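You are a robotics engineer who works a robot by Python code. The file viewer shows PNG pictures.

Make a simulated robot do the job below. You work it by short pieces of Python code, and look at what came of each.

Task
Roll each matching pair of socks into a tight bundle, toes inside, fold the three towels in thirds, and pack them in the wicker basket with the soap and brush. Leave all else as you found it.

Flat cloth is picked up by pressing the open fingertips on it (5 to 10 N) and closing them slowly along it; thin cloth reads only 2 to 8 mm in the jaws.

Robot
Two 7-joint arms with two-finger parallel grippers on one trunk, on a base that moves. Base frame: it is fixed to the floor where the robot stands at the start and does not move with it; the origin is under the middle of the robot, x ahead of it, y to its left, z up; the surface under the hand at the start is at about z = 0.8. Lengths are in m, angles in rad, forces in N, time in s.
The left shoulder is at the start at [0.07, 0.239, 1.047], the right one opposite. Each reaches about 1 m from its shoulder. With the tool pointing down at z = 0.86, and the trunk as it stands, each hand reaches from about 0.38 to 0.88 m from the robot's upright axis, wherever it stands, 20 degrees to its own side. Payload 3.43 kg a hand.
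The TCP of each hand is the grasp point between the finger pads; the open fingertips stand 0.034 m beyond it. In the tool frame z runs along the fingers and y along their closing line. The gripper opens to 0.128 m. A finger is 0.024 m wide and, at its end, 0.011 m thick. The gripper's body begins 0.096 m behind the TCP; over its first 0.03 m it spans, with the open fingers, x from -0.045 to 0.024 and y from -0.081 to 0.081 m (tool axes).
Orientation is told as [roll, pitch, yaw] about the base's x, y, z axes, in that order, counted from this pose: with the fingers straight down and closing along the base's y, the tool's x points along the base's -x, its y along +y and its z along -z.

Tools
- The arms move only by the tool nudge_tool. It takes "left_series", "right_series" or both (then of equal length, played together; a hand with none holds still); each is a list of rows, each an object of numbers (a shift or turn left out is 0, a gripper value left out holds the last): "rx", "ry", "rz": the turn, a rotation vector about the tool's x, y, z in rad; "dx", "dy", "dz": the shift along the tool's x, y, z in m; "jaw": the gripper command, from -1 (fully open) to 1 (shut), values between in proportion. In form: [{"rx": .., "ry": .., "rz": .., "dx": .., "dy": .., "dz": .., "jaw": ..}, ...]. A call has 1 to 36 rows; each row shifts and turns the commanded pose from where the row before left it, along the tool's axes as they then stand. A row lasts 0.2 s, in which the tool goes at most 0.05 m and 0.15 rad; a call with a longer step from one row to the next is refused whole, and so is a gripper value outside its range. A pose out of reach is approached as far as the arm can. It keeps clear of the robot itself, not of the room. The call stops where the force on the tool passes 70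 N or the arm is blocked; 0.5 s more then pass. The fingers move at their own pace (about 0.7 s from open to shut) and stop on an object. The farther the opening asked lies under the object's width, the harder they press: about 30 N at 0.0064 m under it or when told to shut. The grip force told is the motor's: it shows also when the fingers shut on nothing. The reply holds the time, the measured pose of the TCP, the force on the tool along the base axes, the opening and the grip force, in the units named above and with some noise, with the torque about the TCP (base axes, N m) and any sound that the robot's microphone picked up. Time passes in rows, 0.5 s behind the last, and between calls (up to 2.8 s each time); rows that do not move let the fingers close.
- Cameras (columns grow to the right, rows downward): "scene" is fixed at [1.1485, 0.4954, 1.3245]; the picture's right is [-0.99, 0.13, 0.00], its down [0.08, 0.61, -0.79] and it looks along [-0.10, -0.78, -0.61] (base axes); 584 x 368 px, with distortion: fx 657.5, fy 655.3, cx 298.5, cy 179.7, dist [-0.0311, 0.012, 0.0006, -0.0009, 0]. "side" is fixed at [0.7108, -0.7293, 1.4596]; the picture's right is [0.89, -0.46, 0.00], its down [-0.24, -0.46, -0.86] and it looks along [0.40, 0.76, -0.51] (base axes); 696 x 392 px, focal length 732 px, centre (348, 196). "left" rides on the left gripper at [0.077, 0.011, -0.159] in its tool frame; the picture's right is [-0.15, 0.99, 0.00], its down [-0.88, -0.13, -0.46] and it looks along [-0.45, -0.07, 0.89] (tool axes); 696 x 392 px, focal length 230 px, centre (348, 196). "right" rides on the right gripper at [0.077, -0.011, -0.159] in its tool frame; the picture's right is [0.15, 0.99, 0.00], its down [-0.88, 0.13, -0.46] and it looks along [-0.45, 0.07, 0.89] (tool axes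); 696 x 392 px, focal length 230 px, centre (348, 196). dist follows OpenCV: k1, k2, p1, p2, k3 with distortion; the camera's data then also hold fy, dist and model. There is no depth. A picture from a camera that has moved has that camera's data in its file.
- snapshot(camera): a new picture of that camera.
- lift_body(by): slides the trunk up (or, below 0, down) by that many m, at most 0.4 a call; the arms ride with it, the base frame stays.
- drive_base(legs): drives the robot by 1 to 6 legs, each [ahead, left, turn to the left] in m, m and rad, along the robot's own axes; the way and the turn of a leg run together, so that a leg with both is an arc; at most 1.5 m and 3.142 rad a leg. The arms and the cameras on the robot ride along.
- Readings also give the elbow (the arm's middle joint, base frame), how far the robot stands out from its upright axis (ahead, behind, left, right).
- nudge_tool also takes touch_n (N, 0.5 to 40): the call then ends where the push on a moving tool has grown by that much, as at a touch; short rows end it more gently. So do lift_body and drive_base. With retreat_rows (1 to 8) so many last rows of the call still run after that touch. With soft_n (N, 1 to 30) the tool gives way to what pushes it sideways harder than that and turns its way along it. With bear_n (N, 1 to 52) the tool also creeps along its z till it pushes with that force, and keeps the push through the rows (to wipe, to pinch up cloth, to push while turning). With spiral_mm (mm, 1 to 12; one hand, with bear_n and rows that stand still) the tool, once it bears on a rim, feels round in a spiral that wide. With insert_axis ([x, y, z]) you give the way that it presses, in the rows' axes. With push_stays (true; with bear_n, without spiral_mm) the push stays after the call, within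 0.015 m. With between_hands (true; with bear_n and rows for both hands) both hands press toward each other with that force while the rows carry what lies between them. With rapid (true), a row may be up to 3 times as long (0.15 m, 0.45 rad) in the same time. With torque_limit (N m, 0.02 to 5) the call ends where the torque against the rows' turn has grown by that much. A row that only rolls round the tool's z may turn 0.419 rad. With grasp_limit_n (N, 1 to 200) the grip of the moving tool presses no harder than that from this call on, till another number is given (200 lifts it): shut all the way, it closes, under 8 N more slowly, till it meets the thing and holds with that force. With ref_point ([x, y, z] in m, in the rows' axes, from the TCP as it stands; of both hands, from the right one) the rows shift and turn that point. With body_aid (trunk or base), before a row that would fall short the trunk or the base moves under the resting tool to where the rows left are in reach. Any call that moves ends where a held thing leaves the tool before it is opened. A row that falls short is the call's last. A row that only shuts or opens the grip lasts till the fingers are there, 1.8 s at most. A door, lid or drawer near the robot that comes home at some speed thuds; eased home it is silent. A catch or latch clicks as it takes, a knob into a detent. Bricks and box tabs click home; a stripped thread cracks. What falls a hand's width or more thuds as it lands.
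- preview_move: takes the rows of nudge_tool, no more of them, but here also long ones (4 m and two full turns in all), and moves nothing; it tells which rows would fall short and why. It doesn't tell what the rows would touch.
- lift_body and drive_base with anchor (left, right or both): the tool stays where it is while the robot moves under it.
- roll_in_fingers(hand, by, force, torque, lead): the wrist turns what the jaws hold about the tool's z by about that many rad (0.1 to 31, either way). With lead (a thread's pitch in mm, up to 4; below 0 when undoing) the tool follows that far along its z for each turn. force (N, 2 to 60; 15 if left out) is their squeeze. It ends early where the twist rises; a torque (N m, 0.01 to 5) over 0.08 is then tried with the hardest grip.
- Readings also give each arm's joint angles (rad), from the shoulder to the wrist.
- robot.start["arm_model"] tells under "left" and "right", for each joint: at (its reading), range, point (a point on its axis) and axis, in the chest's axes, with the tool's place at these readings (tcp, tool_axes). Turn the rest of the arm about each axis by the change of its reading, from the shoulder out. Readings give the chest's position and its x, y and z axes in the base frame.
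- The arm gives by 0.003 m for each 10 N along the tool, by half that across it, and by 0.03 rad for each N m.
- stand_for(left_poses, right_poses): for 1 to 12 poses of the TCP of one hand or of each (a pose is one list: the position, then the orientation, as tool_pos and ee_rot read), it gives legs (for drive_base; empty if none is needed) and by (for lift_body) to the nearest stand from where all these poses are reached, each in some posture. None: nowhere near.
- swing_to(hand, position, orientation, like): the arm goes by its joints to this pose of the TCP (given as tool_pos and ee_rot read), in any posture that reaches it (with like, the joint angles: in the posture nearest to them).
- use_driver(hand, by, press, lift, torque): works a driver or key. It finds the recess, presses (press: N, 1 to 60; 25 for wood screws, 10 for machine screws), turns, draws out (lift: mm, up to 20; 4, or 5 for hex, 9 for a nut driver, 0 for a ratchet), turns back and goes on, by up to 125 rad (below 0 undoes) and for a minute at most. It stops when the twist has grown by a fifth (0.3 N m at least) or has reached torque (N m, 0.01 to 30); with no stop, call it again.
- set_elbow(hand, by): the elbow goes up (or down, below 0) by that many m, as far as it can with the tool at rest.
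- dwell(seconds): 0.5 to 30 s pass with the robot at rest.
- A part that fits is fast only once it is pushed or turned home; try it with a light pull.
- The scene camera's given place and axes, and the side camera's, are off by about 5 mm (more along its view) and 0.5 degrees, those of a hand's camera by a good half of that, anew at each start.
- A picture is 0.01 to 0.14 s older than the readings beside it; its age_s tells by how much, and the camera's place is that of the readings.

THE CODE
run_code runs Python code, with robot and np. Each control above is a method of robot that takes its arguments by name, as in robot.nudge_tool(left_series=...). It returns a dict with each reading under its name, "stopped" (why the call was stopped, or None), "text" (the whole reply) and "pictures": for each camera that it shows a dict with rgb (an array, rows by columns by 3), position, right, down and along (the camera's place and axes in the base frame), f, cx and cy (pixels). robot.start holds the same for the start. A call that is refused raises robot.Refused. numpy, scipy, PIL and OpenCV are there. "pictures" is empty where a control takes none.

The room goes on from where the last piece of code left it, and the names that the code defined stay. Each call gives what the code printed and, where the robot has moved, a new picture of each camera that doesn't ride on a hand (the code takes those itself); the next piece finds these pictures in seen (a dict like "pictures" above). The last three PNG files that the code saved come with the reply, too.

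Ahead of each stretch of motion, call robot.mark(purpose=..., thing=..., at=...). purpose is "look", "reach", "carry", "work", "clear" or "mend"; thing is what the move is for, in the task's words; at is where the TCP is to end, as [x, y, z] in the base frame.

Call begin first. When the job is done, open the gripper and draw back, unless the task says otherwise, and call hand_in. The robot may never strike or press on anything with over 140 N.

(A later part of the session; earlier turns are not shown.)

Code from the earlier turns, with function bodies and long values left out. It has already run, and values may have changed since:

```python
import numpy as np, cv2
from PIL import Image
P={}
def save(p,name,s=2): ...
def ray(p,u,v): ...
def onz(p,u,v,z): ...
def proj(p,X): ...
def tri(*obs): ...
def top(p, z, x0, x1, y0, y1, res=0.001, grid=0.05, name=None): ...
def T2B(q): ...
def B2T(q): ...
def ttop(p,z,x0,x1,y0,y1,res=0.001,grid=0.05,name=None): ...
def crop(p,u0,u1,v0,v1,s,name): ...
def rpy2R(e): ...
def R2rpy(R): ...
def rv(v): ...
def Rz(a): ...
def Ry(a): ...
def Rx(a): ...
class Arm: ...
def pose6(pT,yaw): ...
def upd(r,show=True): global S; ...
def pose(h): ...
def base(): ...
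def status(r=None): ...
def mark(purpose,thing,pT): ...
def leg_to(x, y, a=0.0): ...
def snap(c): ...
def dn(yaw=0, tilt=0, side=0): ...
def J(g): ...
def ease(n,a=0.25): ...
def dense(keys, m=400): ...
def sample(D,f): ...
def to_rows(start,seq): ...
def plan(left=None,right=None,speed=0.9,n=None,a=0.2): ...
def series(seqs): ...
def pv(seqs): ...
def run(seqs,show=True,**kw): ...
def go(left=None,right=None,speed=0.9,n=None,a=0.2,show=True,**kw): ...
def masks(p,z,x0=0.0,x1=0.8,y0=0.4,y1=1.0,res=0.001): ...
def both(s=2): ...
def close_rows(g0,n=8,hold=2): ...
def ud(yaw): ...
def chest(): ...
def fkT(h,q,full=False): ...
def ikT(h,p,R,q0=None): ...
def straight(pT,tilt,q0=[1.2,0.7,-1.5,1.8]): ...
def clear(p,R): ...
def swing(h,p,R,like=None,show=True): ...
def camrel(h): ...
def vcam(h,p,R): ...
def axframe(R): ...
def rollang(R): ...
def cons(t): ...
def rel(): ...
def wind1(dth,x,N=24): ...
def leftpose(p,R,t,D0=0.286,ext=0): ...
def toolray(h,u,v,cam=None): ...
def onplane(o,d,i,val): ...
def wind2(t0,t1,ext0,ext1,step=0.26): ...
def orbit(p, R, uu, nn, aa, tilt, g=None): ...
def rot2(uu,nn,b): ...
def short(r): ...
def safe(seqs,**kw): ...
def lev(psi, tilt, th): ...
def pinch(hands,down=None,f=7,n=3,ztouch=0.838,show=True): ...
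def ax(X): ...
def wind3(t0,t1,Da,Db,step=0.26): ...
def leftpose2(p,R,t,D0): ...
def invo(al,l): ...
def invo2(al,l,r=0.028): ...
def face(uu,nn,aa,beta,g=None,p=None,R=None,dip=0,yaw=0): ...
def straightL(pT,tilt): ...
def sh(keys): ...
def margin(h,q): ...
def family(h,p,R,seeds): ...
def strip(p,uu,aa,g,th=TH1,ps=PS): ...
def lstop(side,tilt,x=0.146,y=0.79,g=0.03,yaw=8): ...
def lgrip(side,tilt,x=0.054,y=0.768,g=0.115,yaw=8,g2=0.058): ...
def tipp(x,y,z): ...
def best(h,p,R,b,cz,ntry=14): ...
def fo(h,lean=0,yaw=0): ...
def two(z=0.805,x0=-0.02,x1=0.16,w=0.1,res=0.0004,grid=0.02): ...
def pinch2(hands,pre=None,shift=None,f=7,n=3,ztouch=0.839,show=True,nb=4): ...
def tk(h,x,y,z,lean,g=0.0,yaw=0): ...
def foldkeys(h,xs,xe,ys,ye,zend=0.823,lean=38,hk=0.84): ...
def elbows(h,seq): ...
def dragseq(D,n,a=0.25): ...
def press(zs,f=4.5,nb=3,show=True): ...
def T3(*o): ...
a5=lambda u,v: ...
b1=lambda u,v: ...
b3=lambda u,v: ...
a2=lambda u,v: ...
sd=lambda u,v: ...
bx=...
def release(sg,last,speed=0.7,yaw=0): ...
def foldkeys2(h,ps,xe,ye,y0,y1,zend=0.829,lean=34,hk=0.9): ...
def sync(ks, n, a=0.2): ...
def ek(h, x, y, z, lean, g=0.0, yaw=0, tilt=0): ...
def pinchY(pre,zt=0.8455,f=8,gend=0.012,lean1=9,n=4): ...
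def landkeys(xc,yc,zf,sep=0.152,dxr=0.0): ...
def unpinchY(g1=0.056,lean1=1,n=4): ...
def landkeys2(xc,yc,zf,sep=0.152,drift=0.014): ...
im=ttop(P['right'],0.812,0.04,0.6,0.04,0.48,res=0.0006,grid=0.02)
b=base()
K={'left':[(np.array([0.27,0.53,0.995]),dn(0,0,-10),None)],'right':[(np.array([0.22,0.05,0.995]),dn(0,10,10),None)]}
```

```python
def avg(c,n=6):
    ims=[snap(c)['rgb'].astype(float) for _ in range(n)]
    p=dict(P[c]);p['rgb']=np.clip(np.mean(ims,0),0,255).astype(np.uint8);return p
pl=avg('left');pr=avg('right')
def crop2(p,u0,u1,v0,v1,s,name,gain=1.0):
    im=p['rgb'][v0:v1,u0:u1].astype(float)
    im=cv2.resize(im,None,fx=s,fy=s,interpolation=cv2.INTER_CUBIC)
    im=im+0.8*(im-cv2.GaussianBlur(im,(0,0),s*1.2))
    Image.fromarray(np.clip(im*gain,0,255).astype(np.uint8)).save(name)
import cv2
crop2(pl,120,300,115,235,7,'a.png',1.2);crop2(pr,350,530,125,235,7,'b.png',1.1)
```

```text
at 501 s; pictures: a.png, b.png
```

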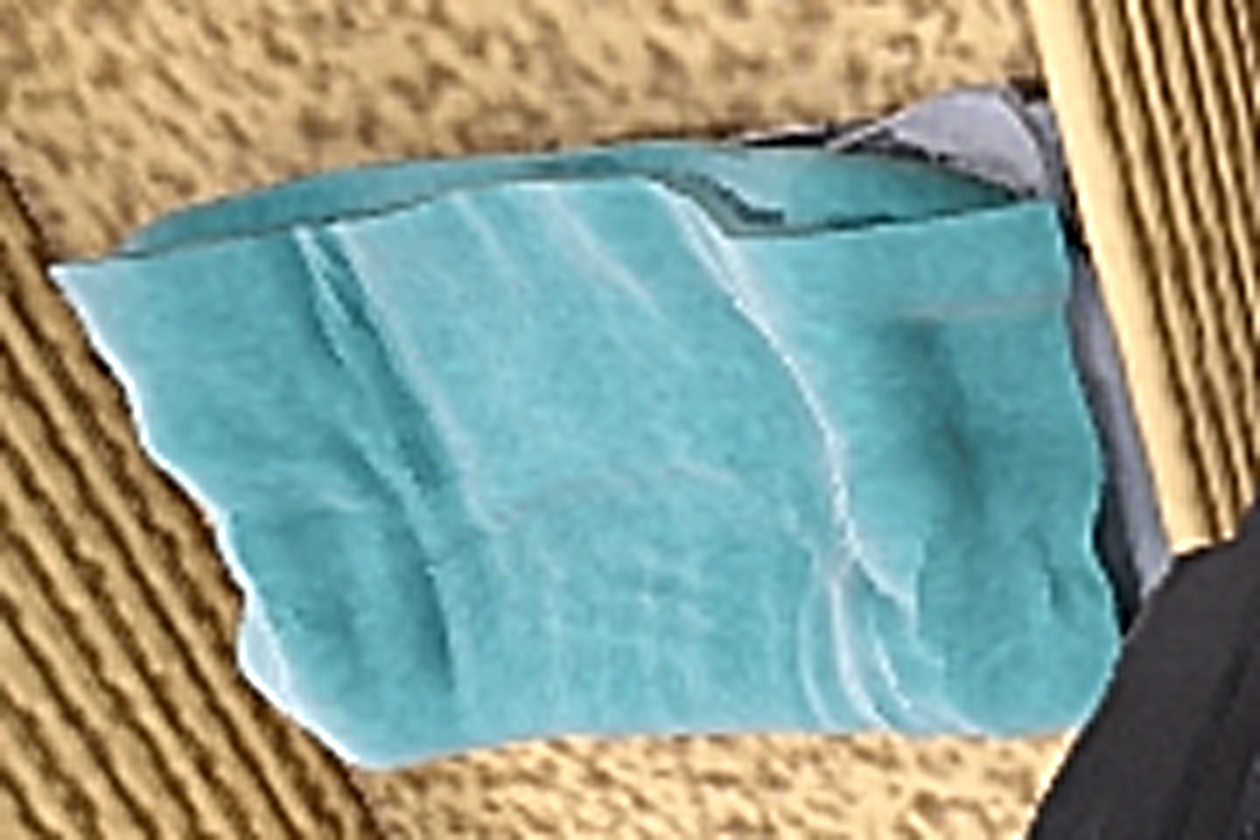

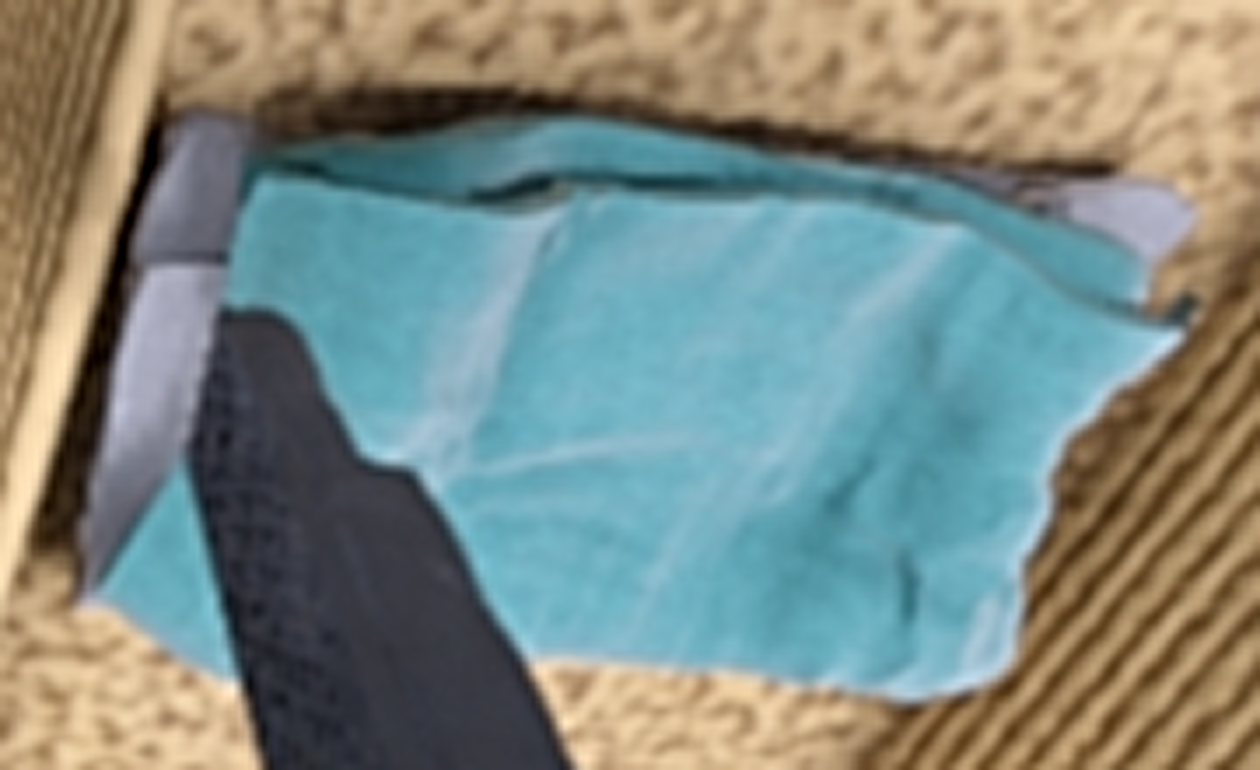

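```python
mark('reach','teal towel',[0.312,0.26,0.88])
K={'left':[ek('left',0.30,0.39,0.955,3,0.02),ek('left',0.312,0.373,0.90,1,0.002),ek('left',0.312,0.372,0.856,1,0.002)],
   'right':[ek('right',0.29,0.14,0.955,3,0.02),ek('right',0.312,0.15,0.90,1,0.002),ek('right',0.312,0.151,0.856,1,0.002)]}
r=safe(plan(**K,speed=0.7))
both()
```

```text
preview 9 rows: every row is in reach
  > left joints allow a turn about the tool's z of: [4.712, -2.094]
  > right joints allow a turn about the tool's z of: [5.236, -1.047]
  > stops so far: 1
left p [0.3113 0.3728 0.8901] rpy [-1.3  0.  -0.3] F [ 0.3 -0.1  0.3] gap 0.0 grip 23.1 q [ 1.13  0.08 -1.7   1.58  1.13 -1.4   1.57]
right p [0.3114 0.1505 0.8904] rpy [1.1 0.  0.1] F [-0.2  0.4  0.5] gap 0.0 grip 21.2 q [ 1.42  0.92 -2.1   1.93 -1.93  0.99 -2.01]
t 503.6 base [-0.182  0.475 -0.004] chest z 1.3769
at 504 s; pictures: scene, side, left.png, right.png
```

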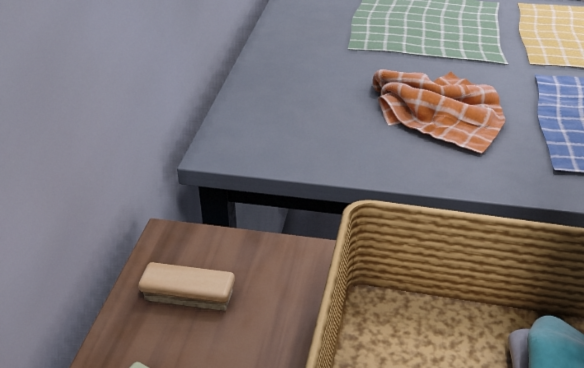

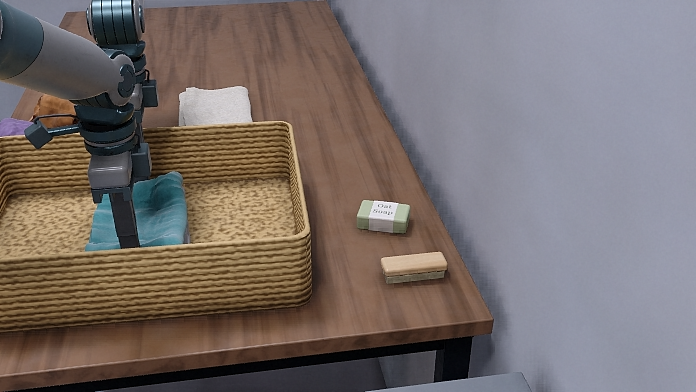

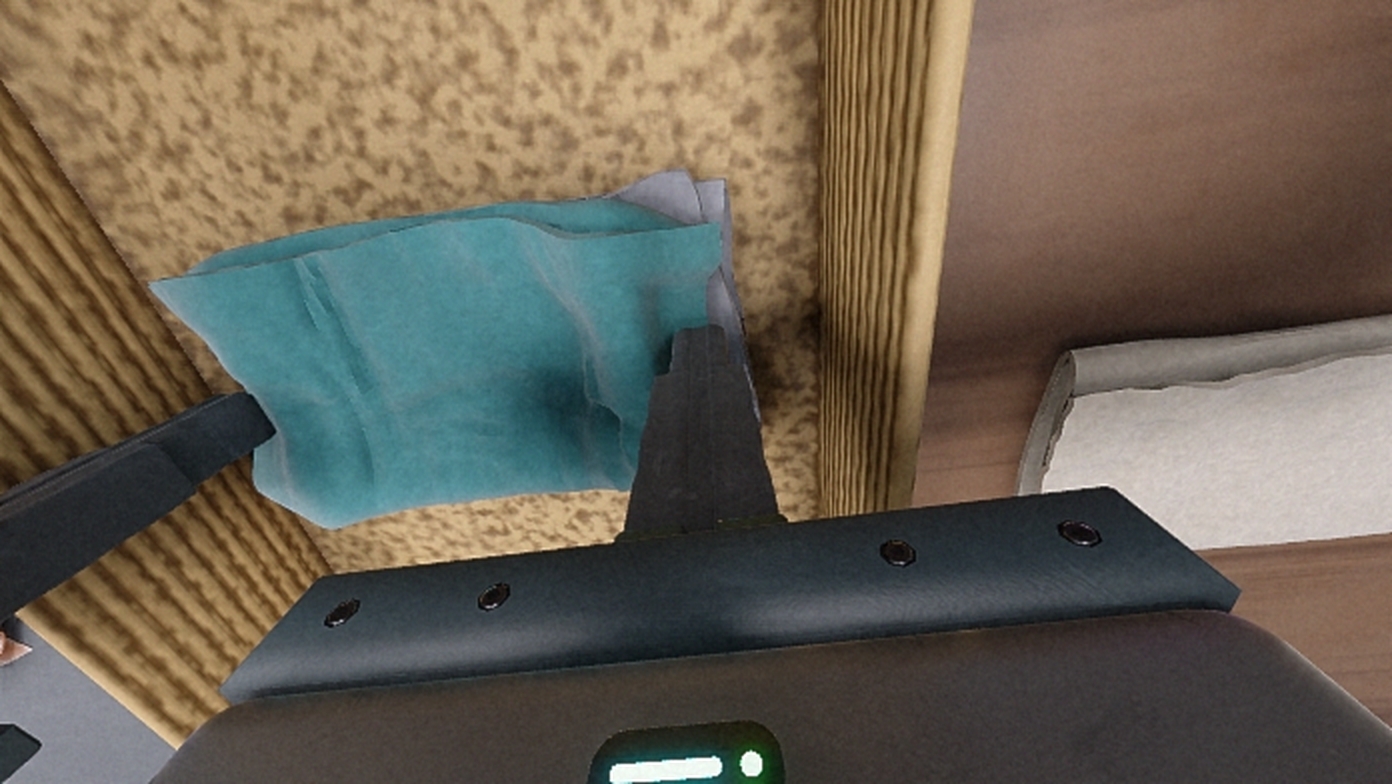

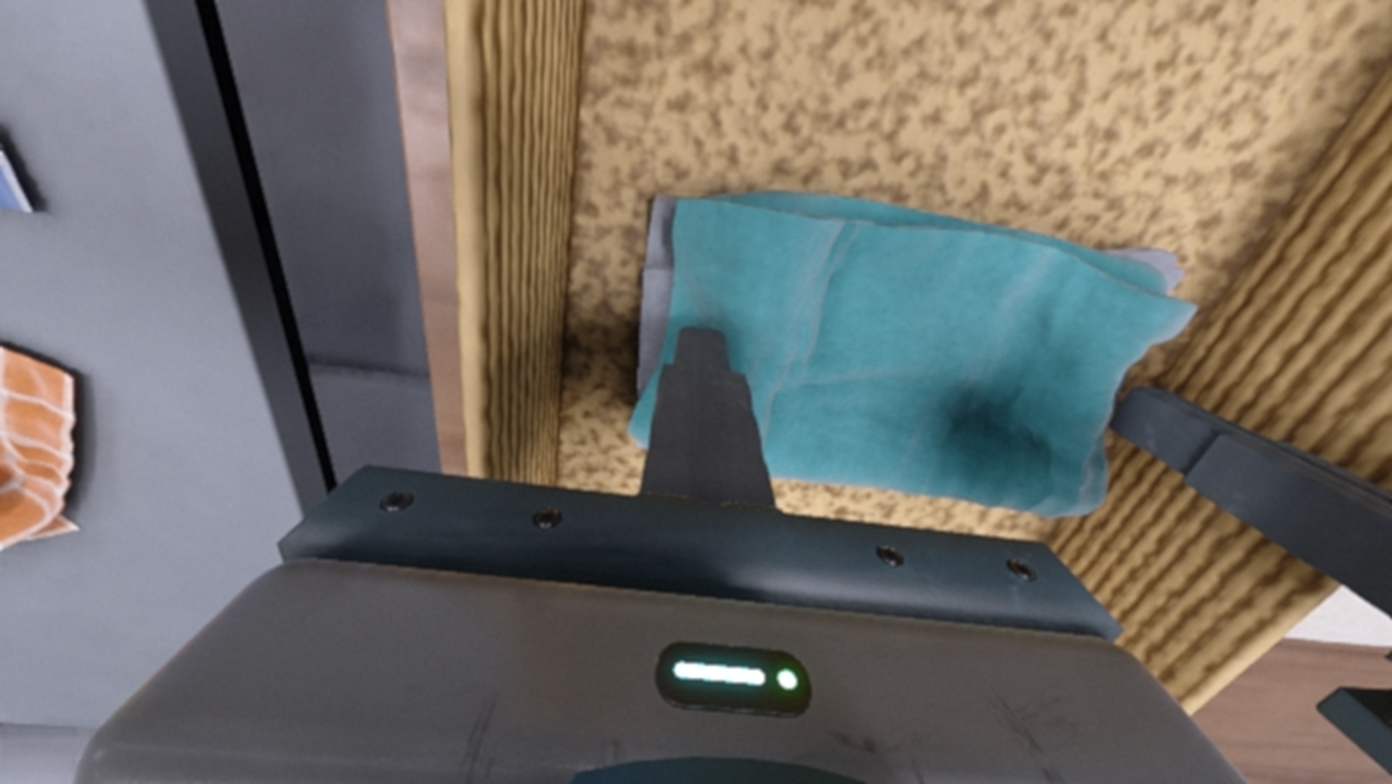

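```python
mark('work','teal towel',[0.312,0.26,0.872])
ser={}
for h,dy in(('left',-0.005),('right',0.001)):
    p,R=pose(h);d=R.T@np.array([0,dy,0.874-p[2]])
    ser[h+'_series']=[dict(dx=d[0]*u,dy=d[1]*u,dz=d[2]*w) for u,w in((0.8,0.55),(0.2,0.45))]+[dict(dz=0.0)]*4
upd(robot.nudge_tool(**ser,bear_n=4),True)
r=run(dragseq({'left':[0,0.018],'right':[0,-0.018]},5),bear_n=4)
both()
```

```text
> left joints allow a turn about the tool's z of: [4.712, -2.094]
  > right joints allow a turn about the tool's z of: [5.236, -1.047]
  > stops so far: 1
left p [0.3106 0.3675 0.8661] rpy [-1.3  0.  -0.3] F [0.4 0.1 1.2] gap 0.0 grip 21.8 q [ 1.1   0.06 -1.72  1.53  1.1  -1.37  1.55]
right p [0.3116 0.1514 0.8747] rpy [ 1.1 -0.1  0.1] F [-0.3 -0.5  1.2] gap 0.0 grip 21.2 q [ 1.39  0.91 -2.1   1.91 -1.95  0.97 -2.  ]
t 505.3 base [-0.182  0.475 -0.004] chest z 1.3769
  > left joints allow a turn about the tool's z of: [4.712, -2.094]
  > right joints allow a turn about the tool's z of: [5.236, -1.047]
  > stops so far: 1
left p [0.3113 0.3858 0.8603] rpy [-1.3  0.  -0.3] F [ 0.1 -0.2  0. ] gap 0.0 grip 22.9 q [ 1.09  0.1  -1.72  1.56  1.09 -1.36  1.54]
right p [0.3115 0.1332 0.8711] rpy [1.1 0.  0.1] F [-0.1  0.5  0.7] gap 0.0 grip 21.8 q [ 1.38  0.94 -2.1   1.89 -1.94  0.96 -2.06]
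t 507.1 base [-0.182  0.475 -0.004] chest z 1.3769
at 507 s; pictures: scene, side, left.png, right.png
```

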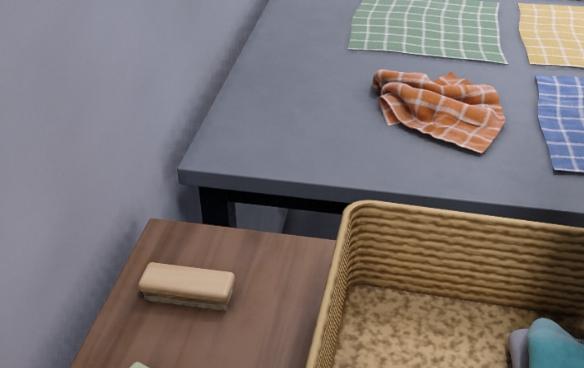

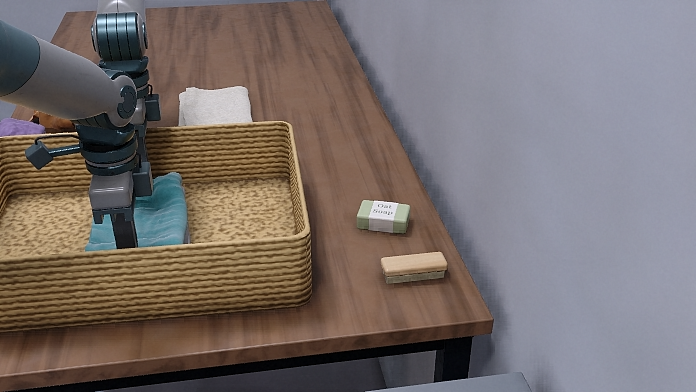

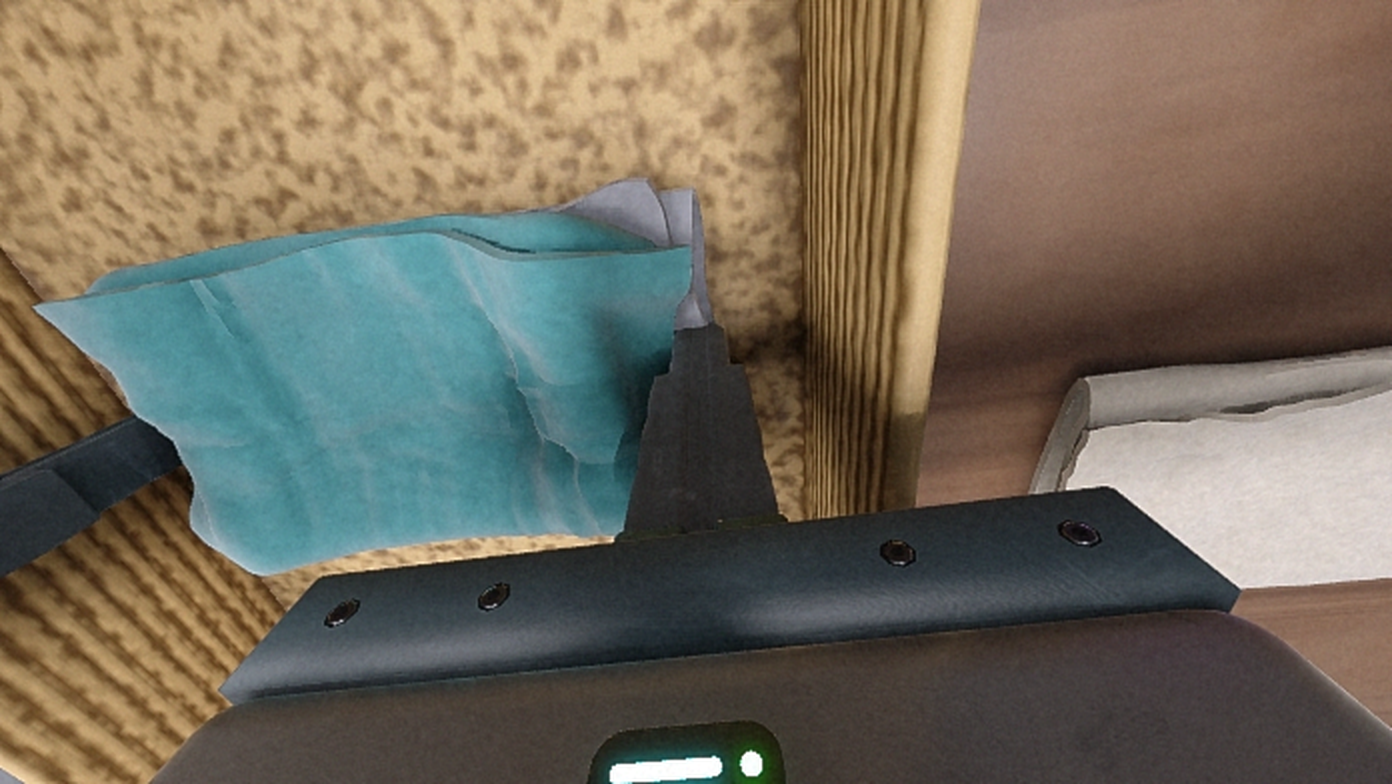

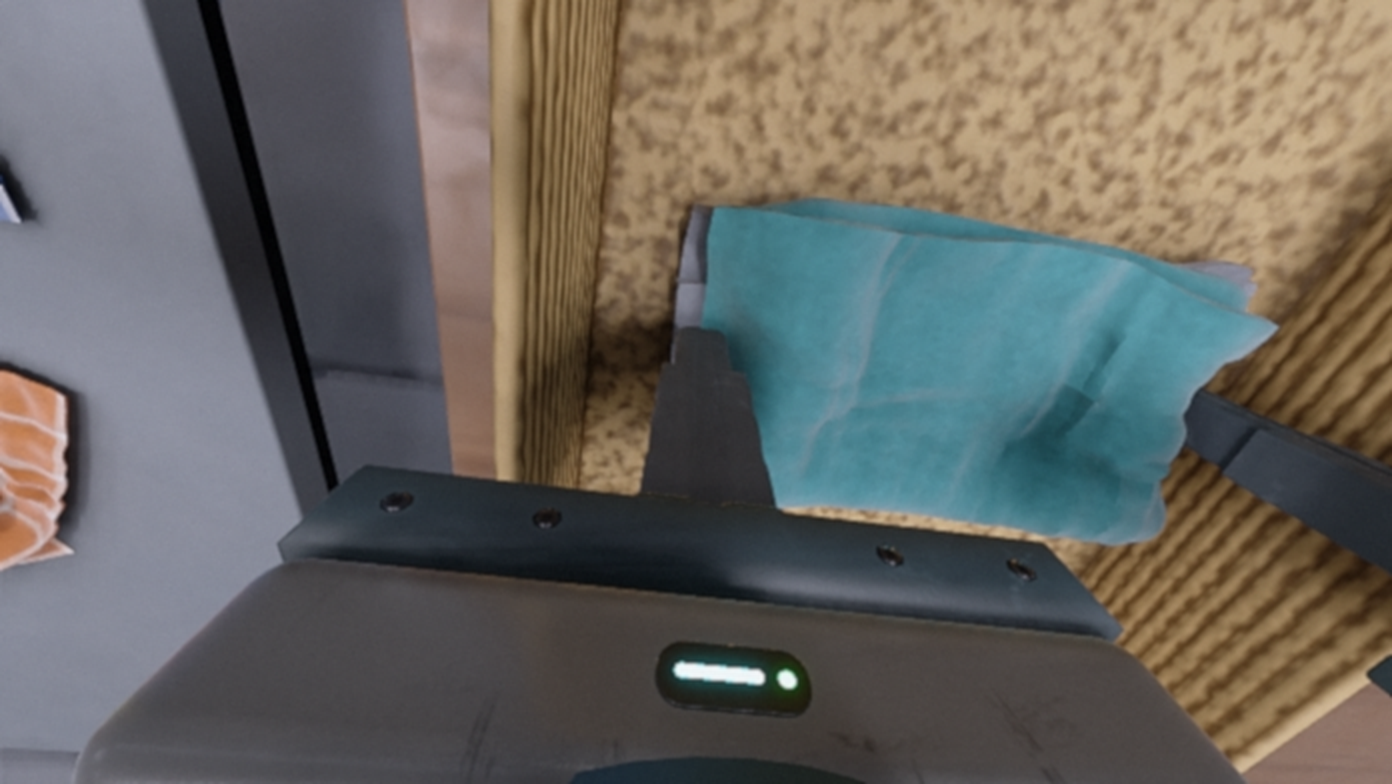

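```python
mark('work','teal towel',[0.312,0.26,0.872])
K={'left':[ek('left',0.312,0.386,0.868,2,0.0),ek('left',0.312,0.362,0.888,4,0.0),ek('left',0.312,0.338,0.872,5,0.0),ek('left',0.312,0.343,0.852,4,0.0),ek('left',0.312,0.349,0.836,3,0.0)],
   'right':[ek('right',0.312,0.132,0.87,2,0.0),ek('right',0.312,0.155,0.888,4,0.0),ek('right',0.312,0.178,0.872,5,0.0),ek('right',0.312,0.173,0.852,4,0.0),ek('right',0.312,0.167,0.838,3,0.0)]}
r=safe(plan(**K,n=10))
both()
```

```text
preview 10 rows: every row is in reach
  > left joints allow a turn about the tool's z of: [4.538, -2.094]
  > right joints allow a turn about the tool's z of: [5.236, -1.047]
  > stops so far: 1
left p [0.3115 0.35   0.8714] rpy [-3.1  0.   0.1] F [ 0.5 -0.2  3.5] gap 0.0 grip 22.8 q [ 1.09  0.04 -1.69  1.51  1.09 -1.36  1.54]
right p [0.3113 0.1661 0.8731] rpy [ 3.  -0.1  0.1] F [-0.3  1.3  2.7] gap 0.0 grip 21.5 q [ 1.37  0.9  -2.09  1.9  -1.94  0.95 -2.  ]
t 509.6 base [-0.182  0.475 -0.004] chest z 1.3772
at 510 s; pictures: scene, side, left.png, right.png
```

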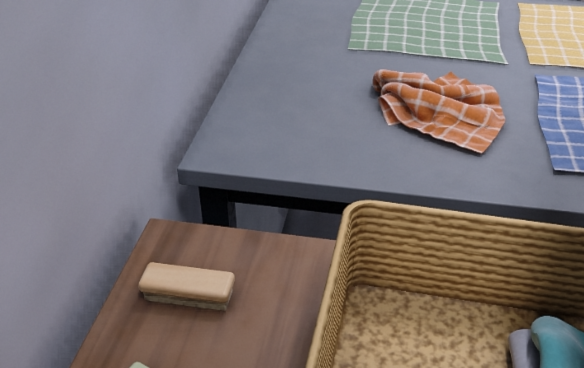

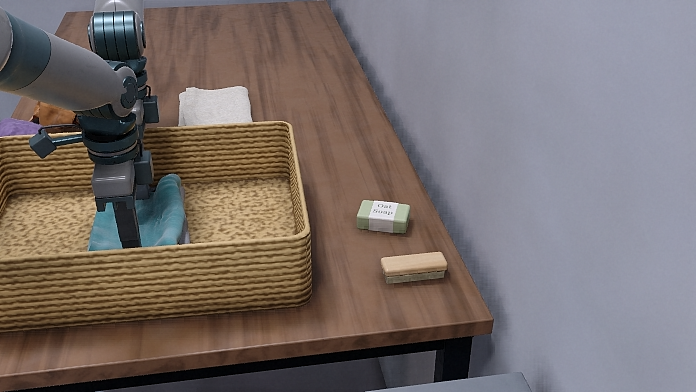

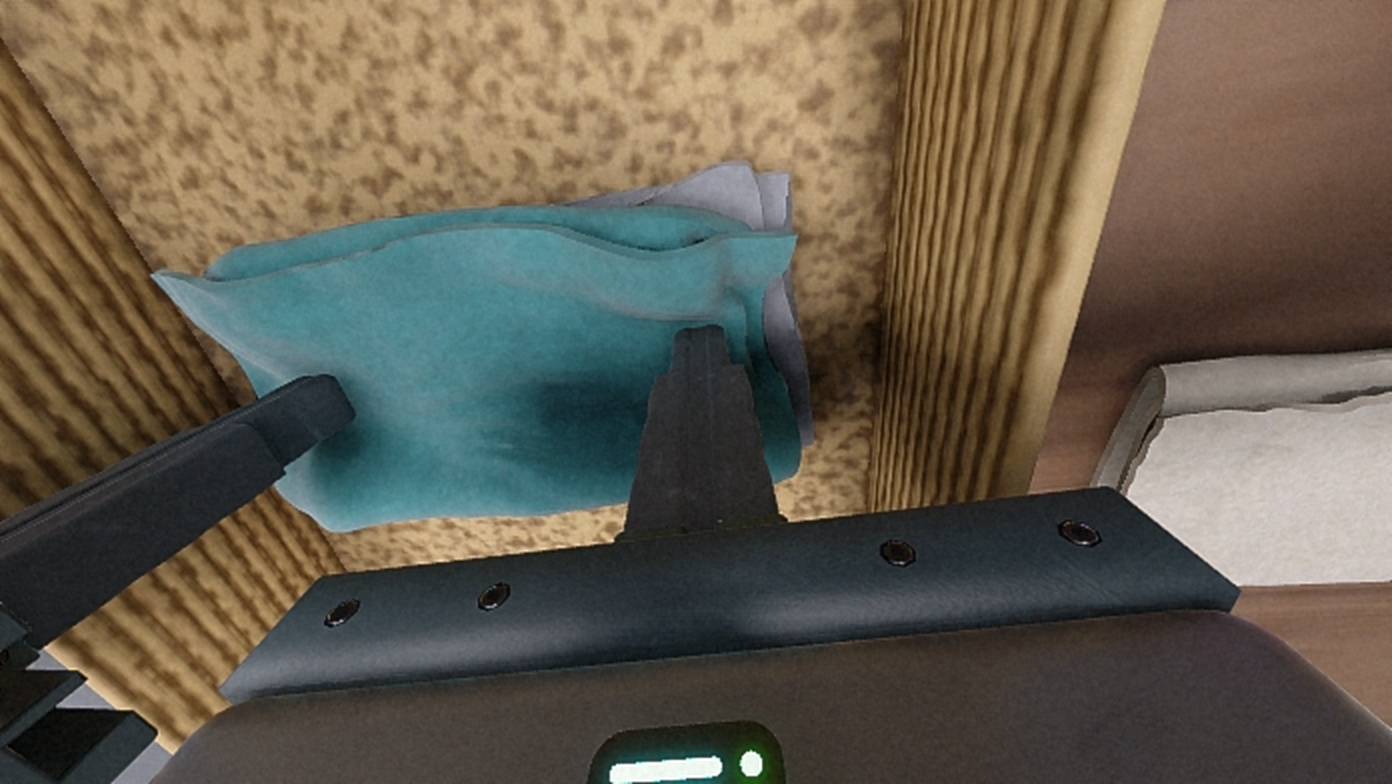

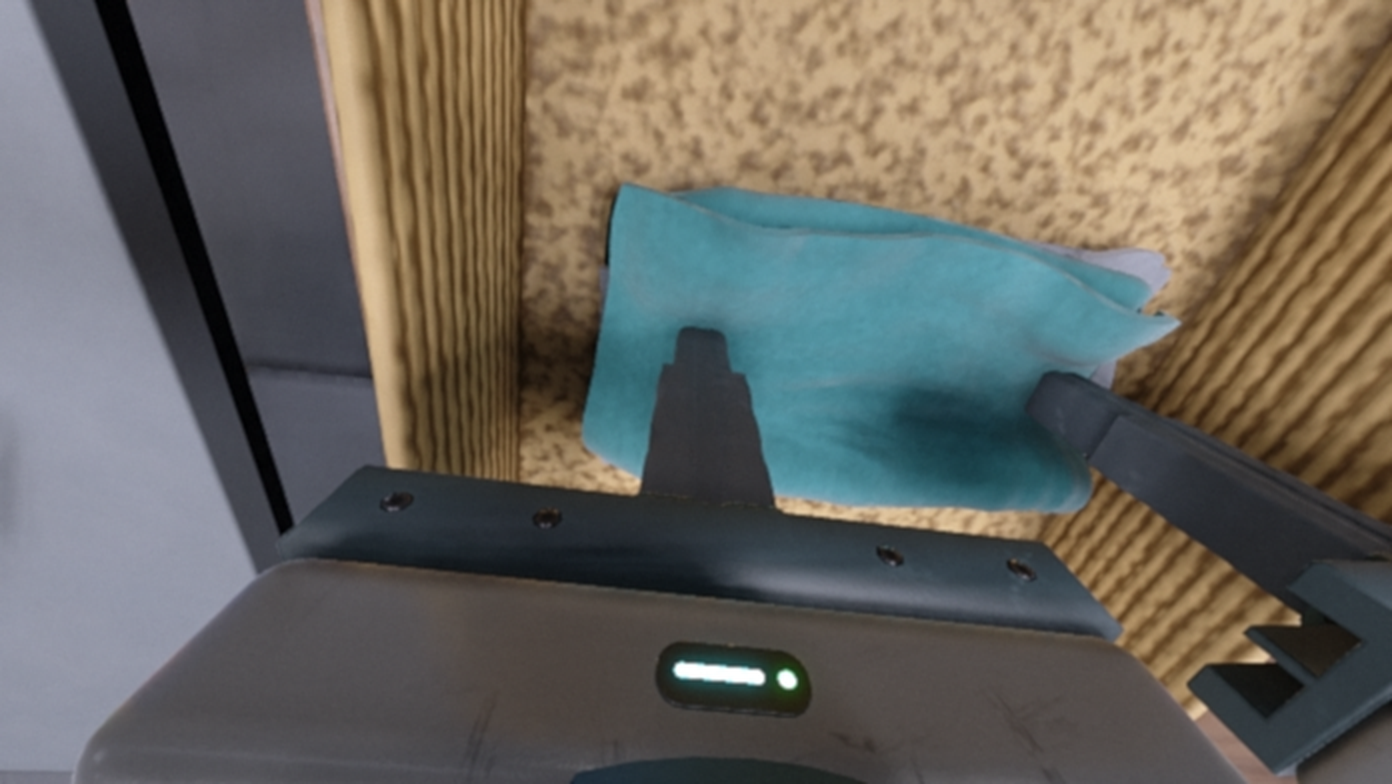

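```python
pl=avg('left');pr=avg('right')
crop2(pl,270,430,70,260,6,'a.png',1.5);crop2(pr,470,610,110,270,6,'b.png',1.3)
im=np.hstack([ttop(p,0.84,0.2,0.44,0.08,0.44,res=0.0005,grid=0.02) for p in(pl,pr)]);Image.fromarray(im).save('top.png')
```

```text
at 510 s; pictures: a.png, b.png, top.png
```

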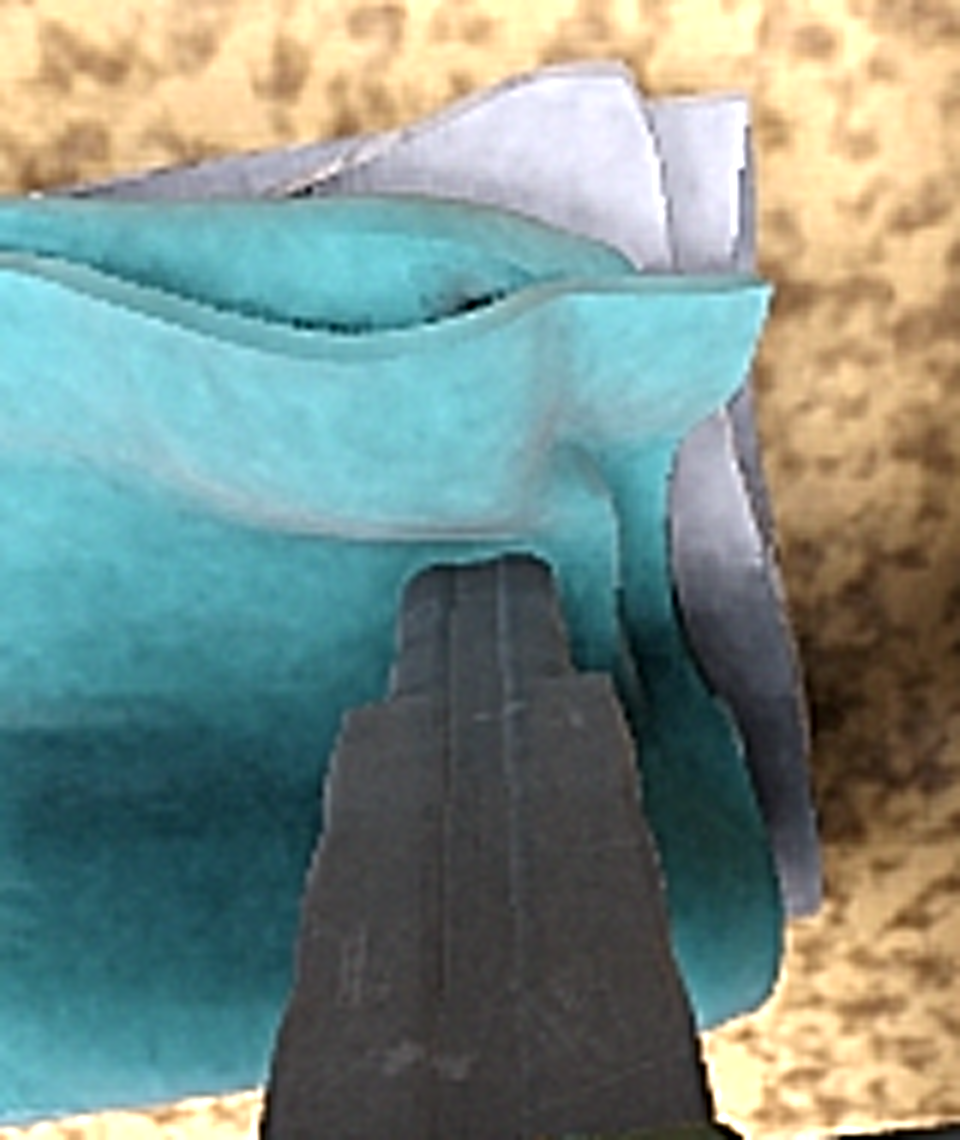

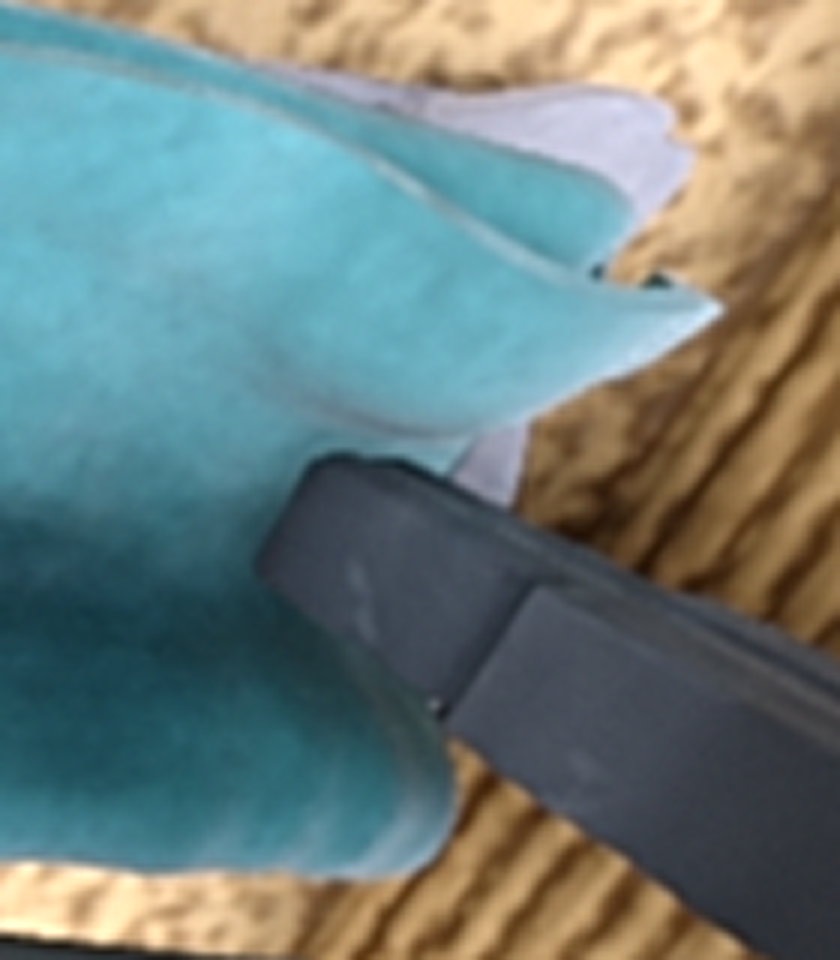

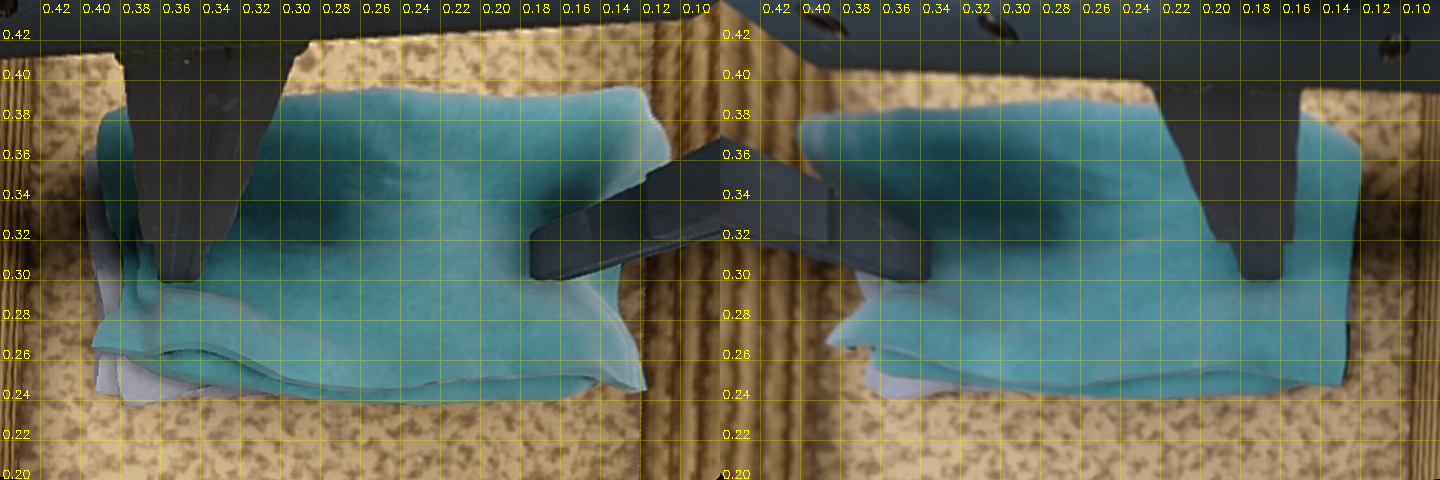

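```python
K={'left':[ek('left',0.312,0.361,0.8365,3,0.0),ek('left',0.312,0.373,0.837,2,0.0),ek('left',0.314,0.382,0.852,2,0.0),ek('left',0.316,0.38,0.89,1,0.01),ek('left',0.33,0.372,0.965,1,0.04)],
   'right':[ek('right',0.312,0.157,0.8385,3,0.0),ek('right',0.312,0.147,0.839,2,0.0),ek('right',0.314,0.14,0.854,2,0.0),ek('right',0.316,0.145,0.89,1,0.01),ek('right',0.33,0.172,0.965,1,0.04)]}
s1=plan(left=K['left'][:2],right=K['right'][:2],n=4)
r=safe(s1)
mark('clear','teal towel',[0.33,0.27,1.0])
r=safe(plan(left=K['left'][2:],right=K['right'][2:],speed=0.7))
pl=avg('left',3);pr=avg('right',3);snap('side')
crop2(pl,140,390,50,215,5,'a.png',1.3);crop2(P['side'],70,210,150,260,7,'b.png',1.0)
im=np.hstack([ttop(p,0.84,0.2,0.44,0.08,0.44,res=0.0005,grid=0.02) for p in(pl,pr)]);Image.fromarray(im).save('top.png')
```

```text
preview 4 rows: every row is in reach
  > left joints allow a turn about the tool's z of: [4.712, -2.094]
  > right joints allow a turn about the tool's z of: [5.236, -1.047]
  > stops so far: 1
left p [0.3117 0.3743 0.8704] rpy [-1.8 -0.2  0.1] F [ 0.7 -1.3  1. ] gap 0.0 grip 22.6 q [ 1.09  0.08 -1.7   1.56  1.08 -1.38  1.55]
right p [0.3128 0.1458 0.8724] rpy [ 2.2 -0.2  0. ] F [-0.6  1.2  1.9] gap 0.0 grip 21.6 q [ 1.38  0.93 -2.09  1.89 -1.94  0.95 -2.04]
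t 511.1 base [-0.182  0.475 -0.004] chest z 1.3771
preview 5 rows: every row is in reach
  > left joints allow a turn about the tool's z of: [4.538, -1.571]
  > right joints allow a turn about the tool's z of: [5.061, -0.873]
  > stops so far: 1
left p [0.3307 0.3729 0.9989] rpy [-1.1  0.1 -0.1] F [ 0.4 -0.1 -0.2] gap 0.0398 grip 0.1 q [ 1.27  0.09 -1.59  1.67  1.27 -1.54  1.59]
right p [0.3299 0.171  0.9986] rpy [0.8 0.4 0. ] F [0.2 0.2 0.5] gap 0.0396 grip 0.1 q [ 1.6   0.94 -2.03  2.04 -1.75  1.17 -2.02]
t 512.7 base [-0.182  0.475 -0.004] chest z 1.3766
at 513 s; pictures: scene, side, a.png, b.png, top.png
```

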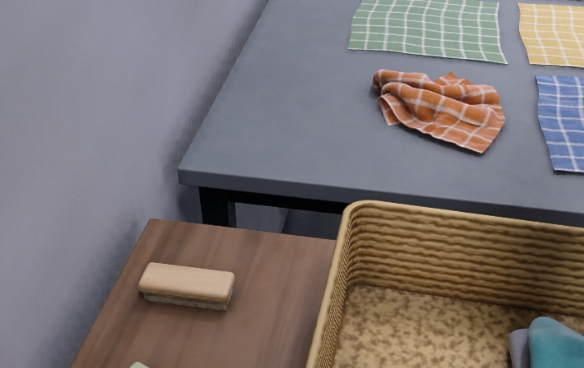

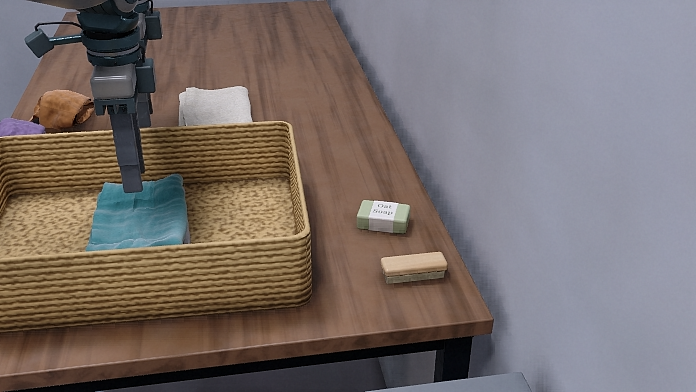

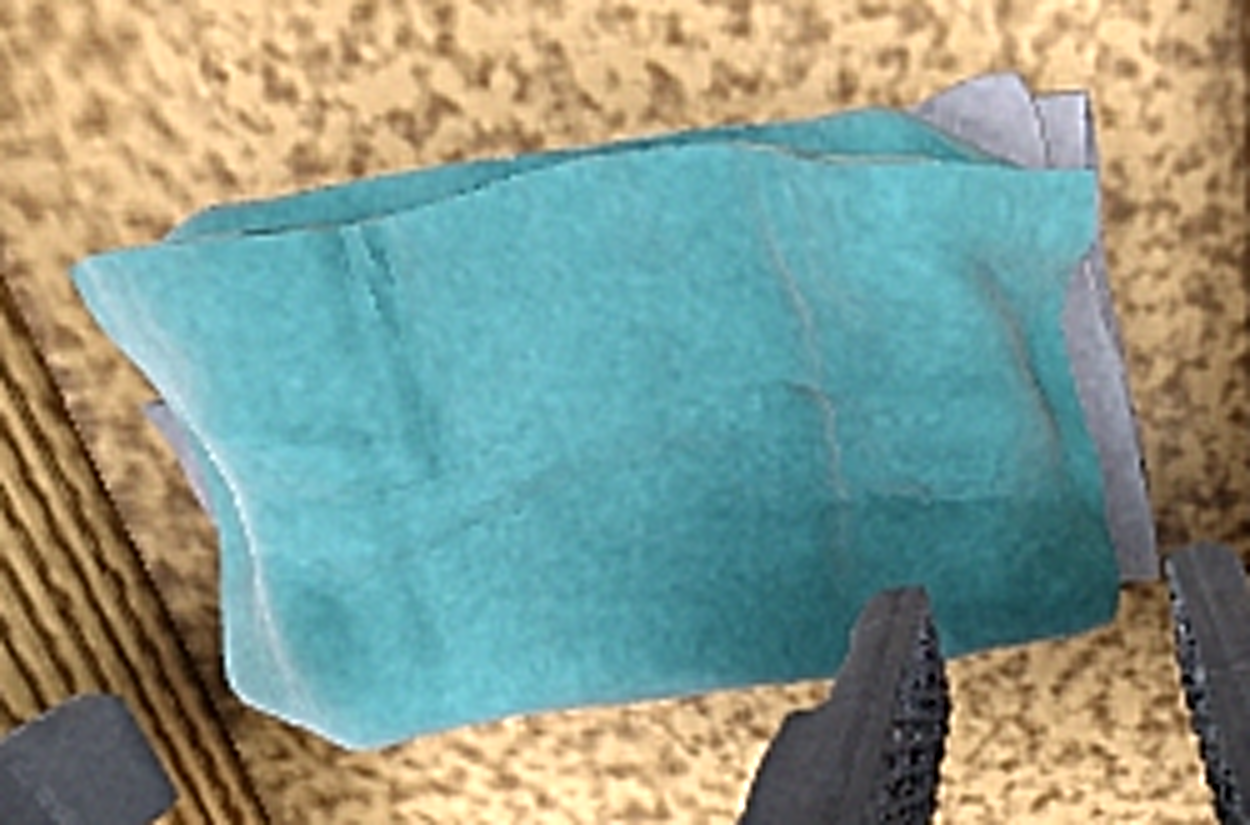

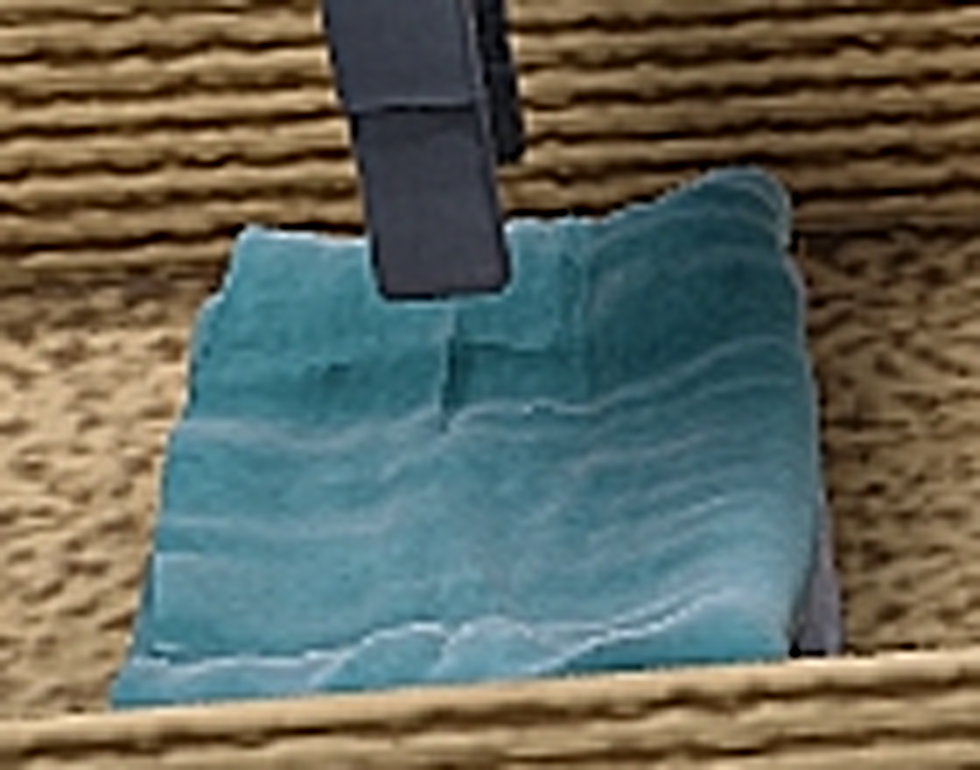

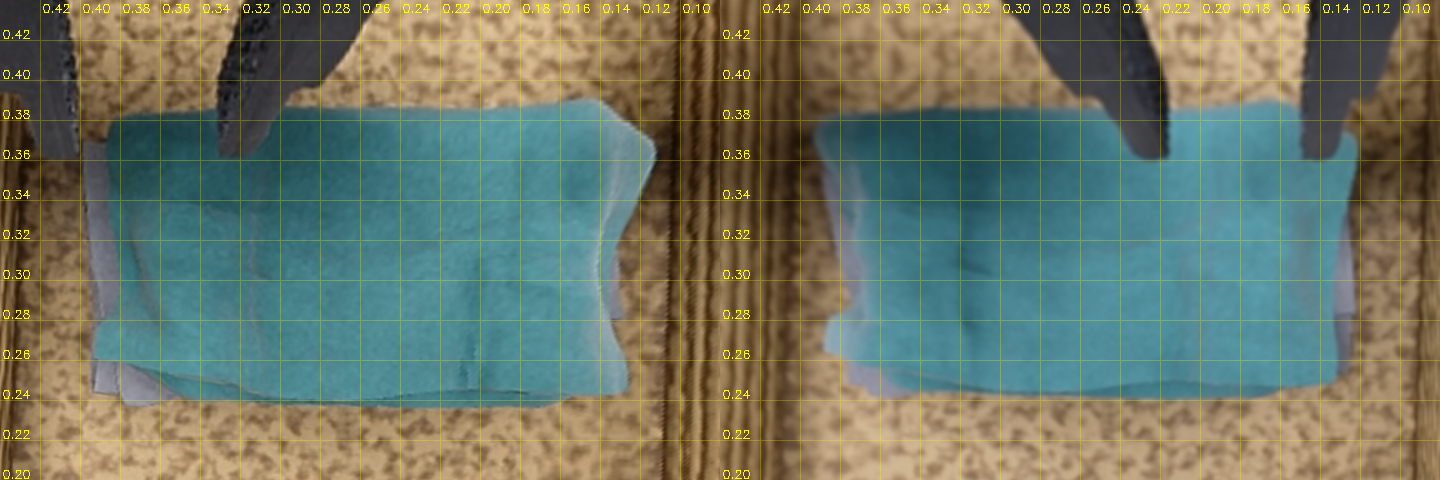

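```python
pl=avg('left',12);pr=avg('right',12)
def warp(p,z,x0,x1,y0,y1,res):
    xs=np.arange(x1,x0,-res);ys=np.arange(y1,y0,-res)
    X,Y=np.meshgrid(xs,ys,indexing='ij')
    pts=np.stack([X,Y,np.full_like(X,z)],-1).reshape(-1,3)
    o=T2B([0,0,0]);M=np.stack([T2B(e)-o for e in np.eye(3)],1)
    d=pts@M.T+o-np.array(p['position'])
    w=d@np.array(p['along']);u=p['cx']+p['f']*(d@np.array(p['right']))/w;v=p['cy']+p['f']*(d@np.array(p['down']))/w
    g=p['g']
    return cv2.remap(g,u.reshape(X.shape).astype(np.float32),v.reshape(X.shape).astype(np.float32),cv2.INTER_CUBIC)
for p in(pl,pr): p['g']=p['rgb'].astype(np.float32).mean(2)
def hp(a,s1=1.5,s2=6): return cv2.GaussianBlur(a,(0,0),s1)-cv2.GaussianBlur(a,(0,0),s2)
for (x0,x1,y0,y1) in[(0.19,0.23,0.2,0.34),(0.41,0.5,0.24,0.3)]:
    out=[]
    for z in np.arange(0.795,0.83,0.001):
        a=hp(warp(pl,z,x0,x1,y0,y1,0.001));bb=-1
        for dx in np.arange(-0.006,0.0061,0.001):
            b_=hp(warp(pr,z,x0+dx,x1+dx,y0,y1,0.001))[:a.shape[0]];aa=a[:b_.shape[0]]
            c=np.corrcoef(aa.ravel(),b_.ravel())[0,1]
            if c>bb: bb,bx=c,dx
        out.append((bb,z,bx))
    print(max(out))
```

```text
(np.float64(0.8940529128457729), np.float64(0.806), np.float64(0.006))
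(np.float64(0.09775418030760392), np.float64(0.802), np.float64(-0.006))
at 513 s; pictures: none, as the robot has not moved
```

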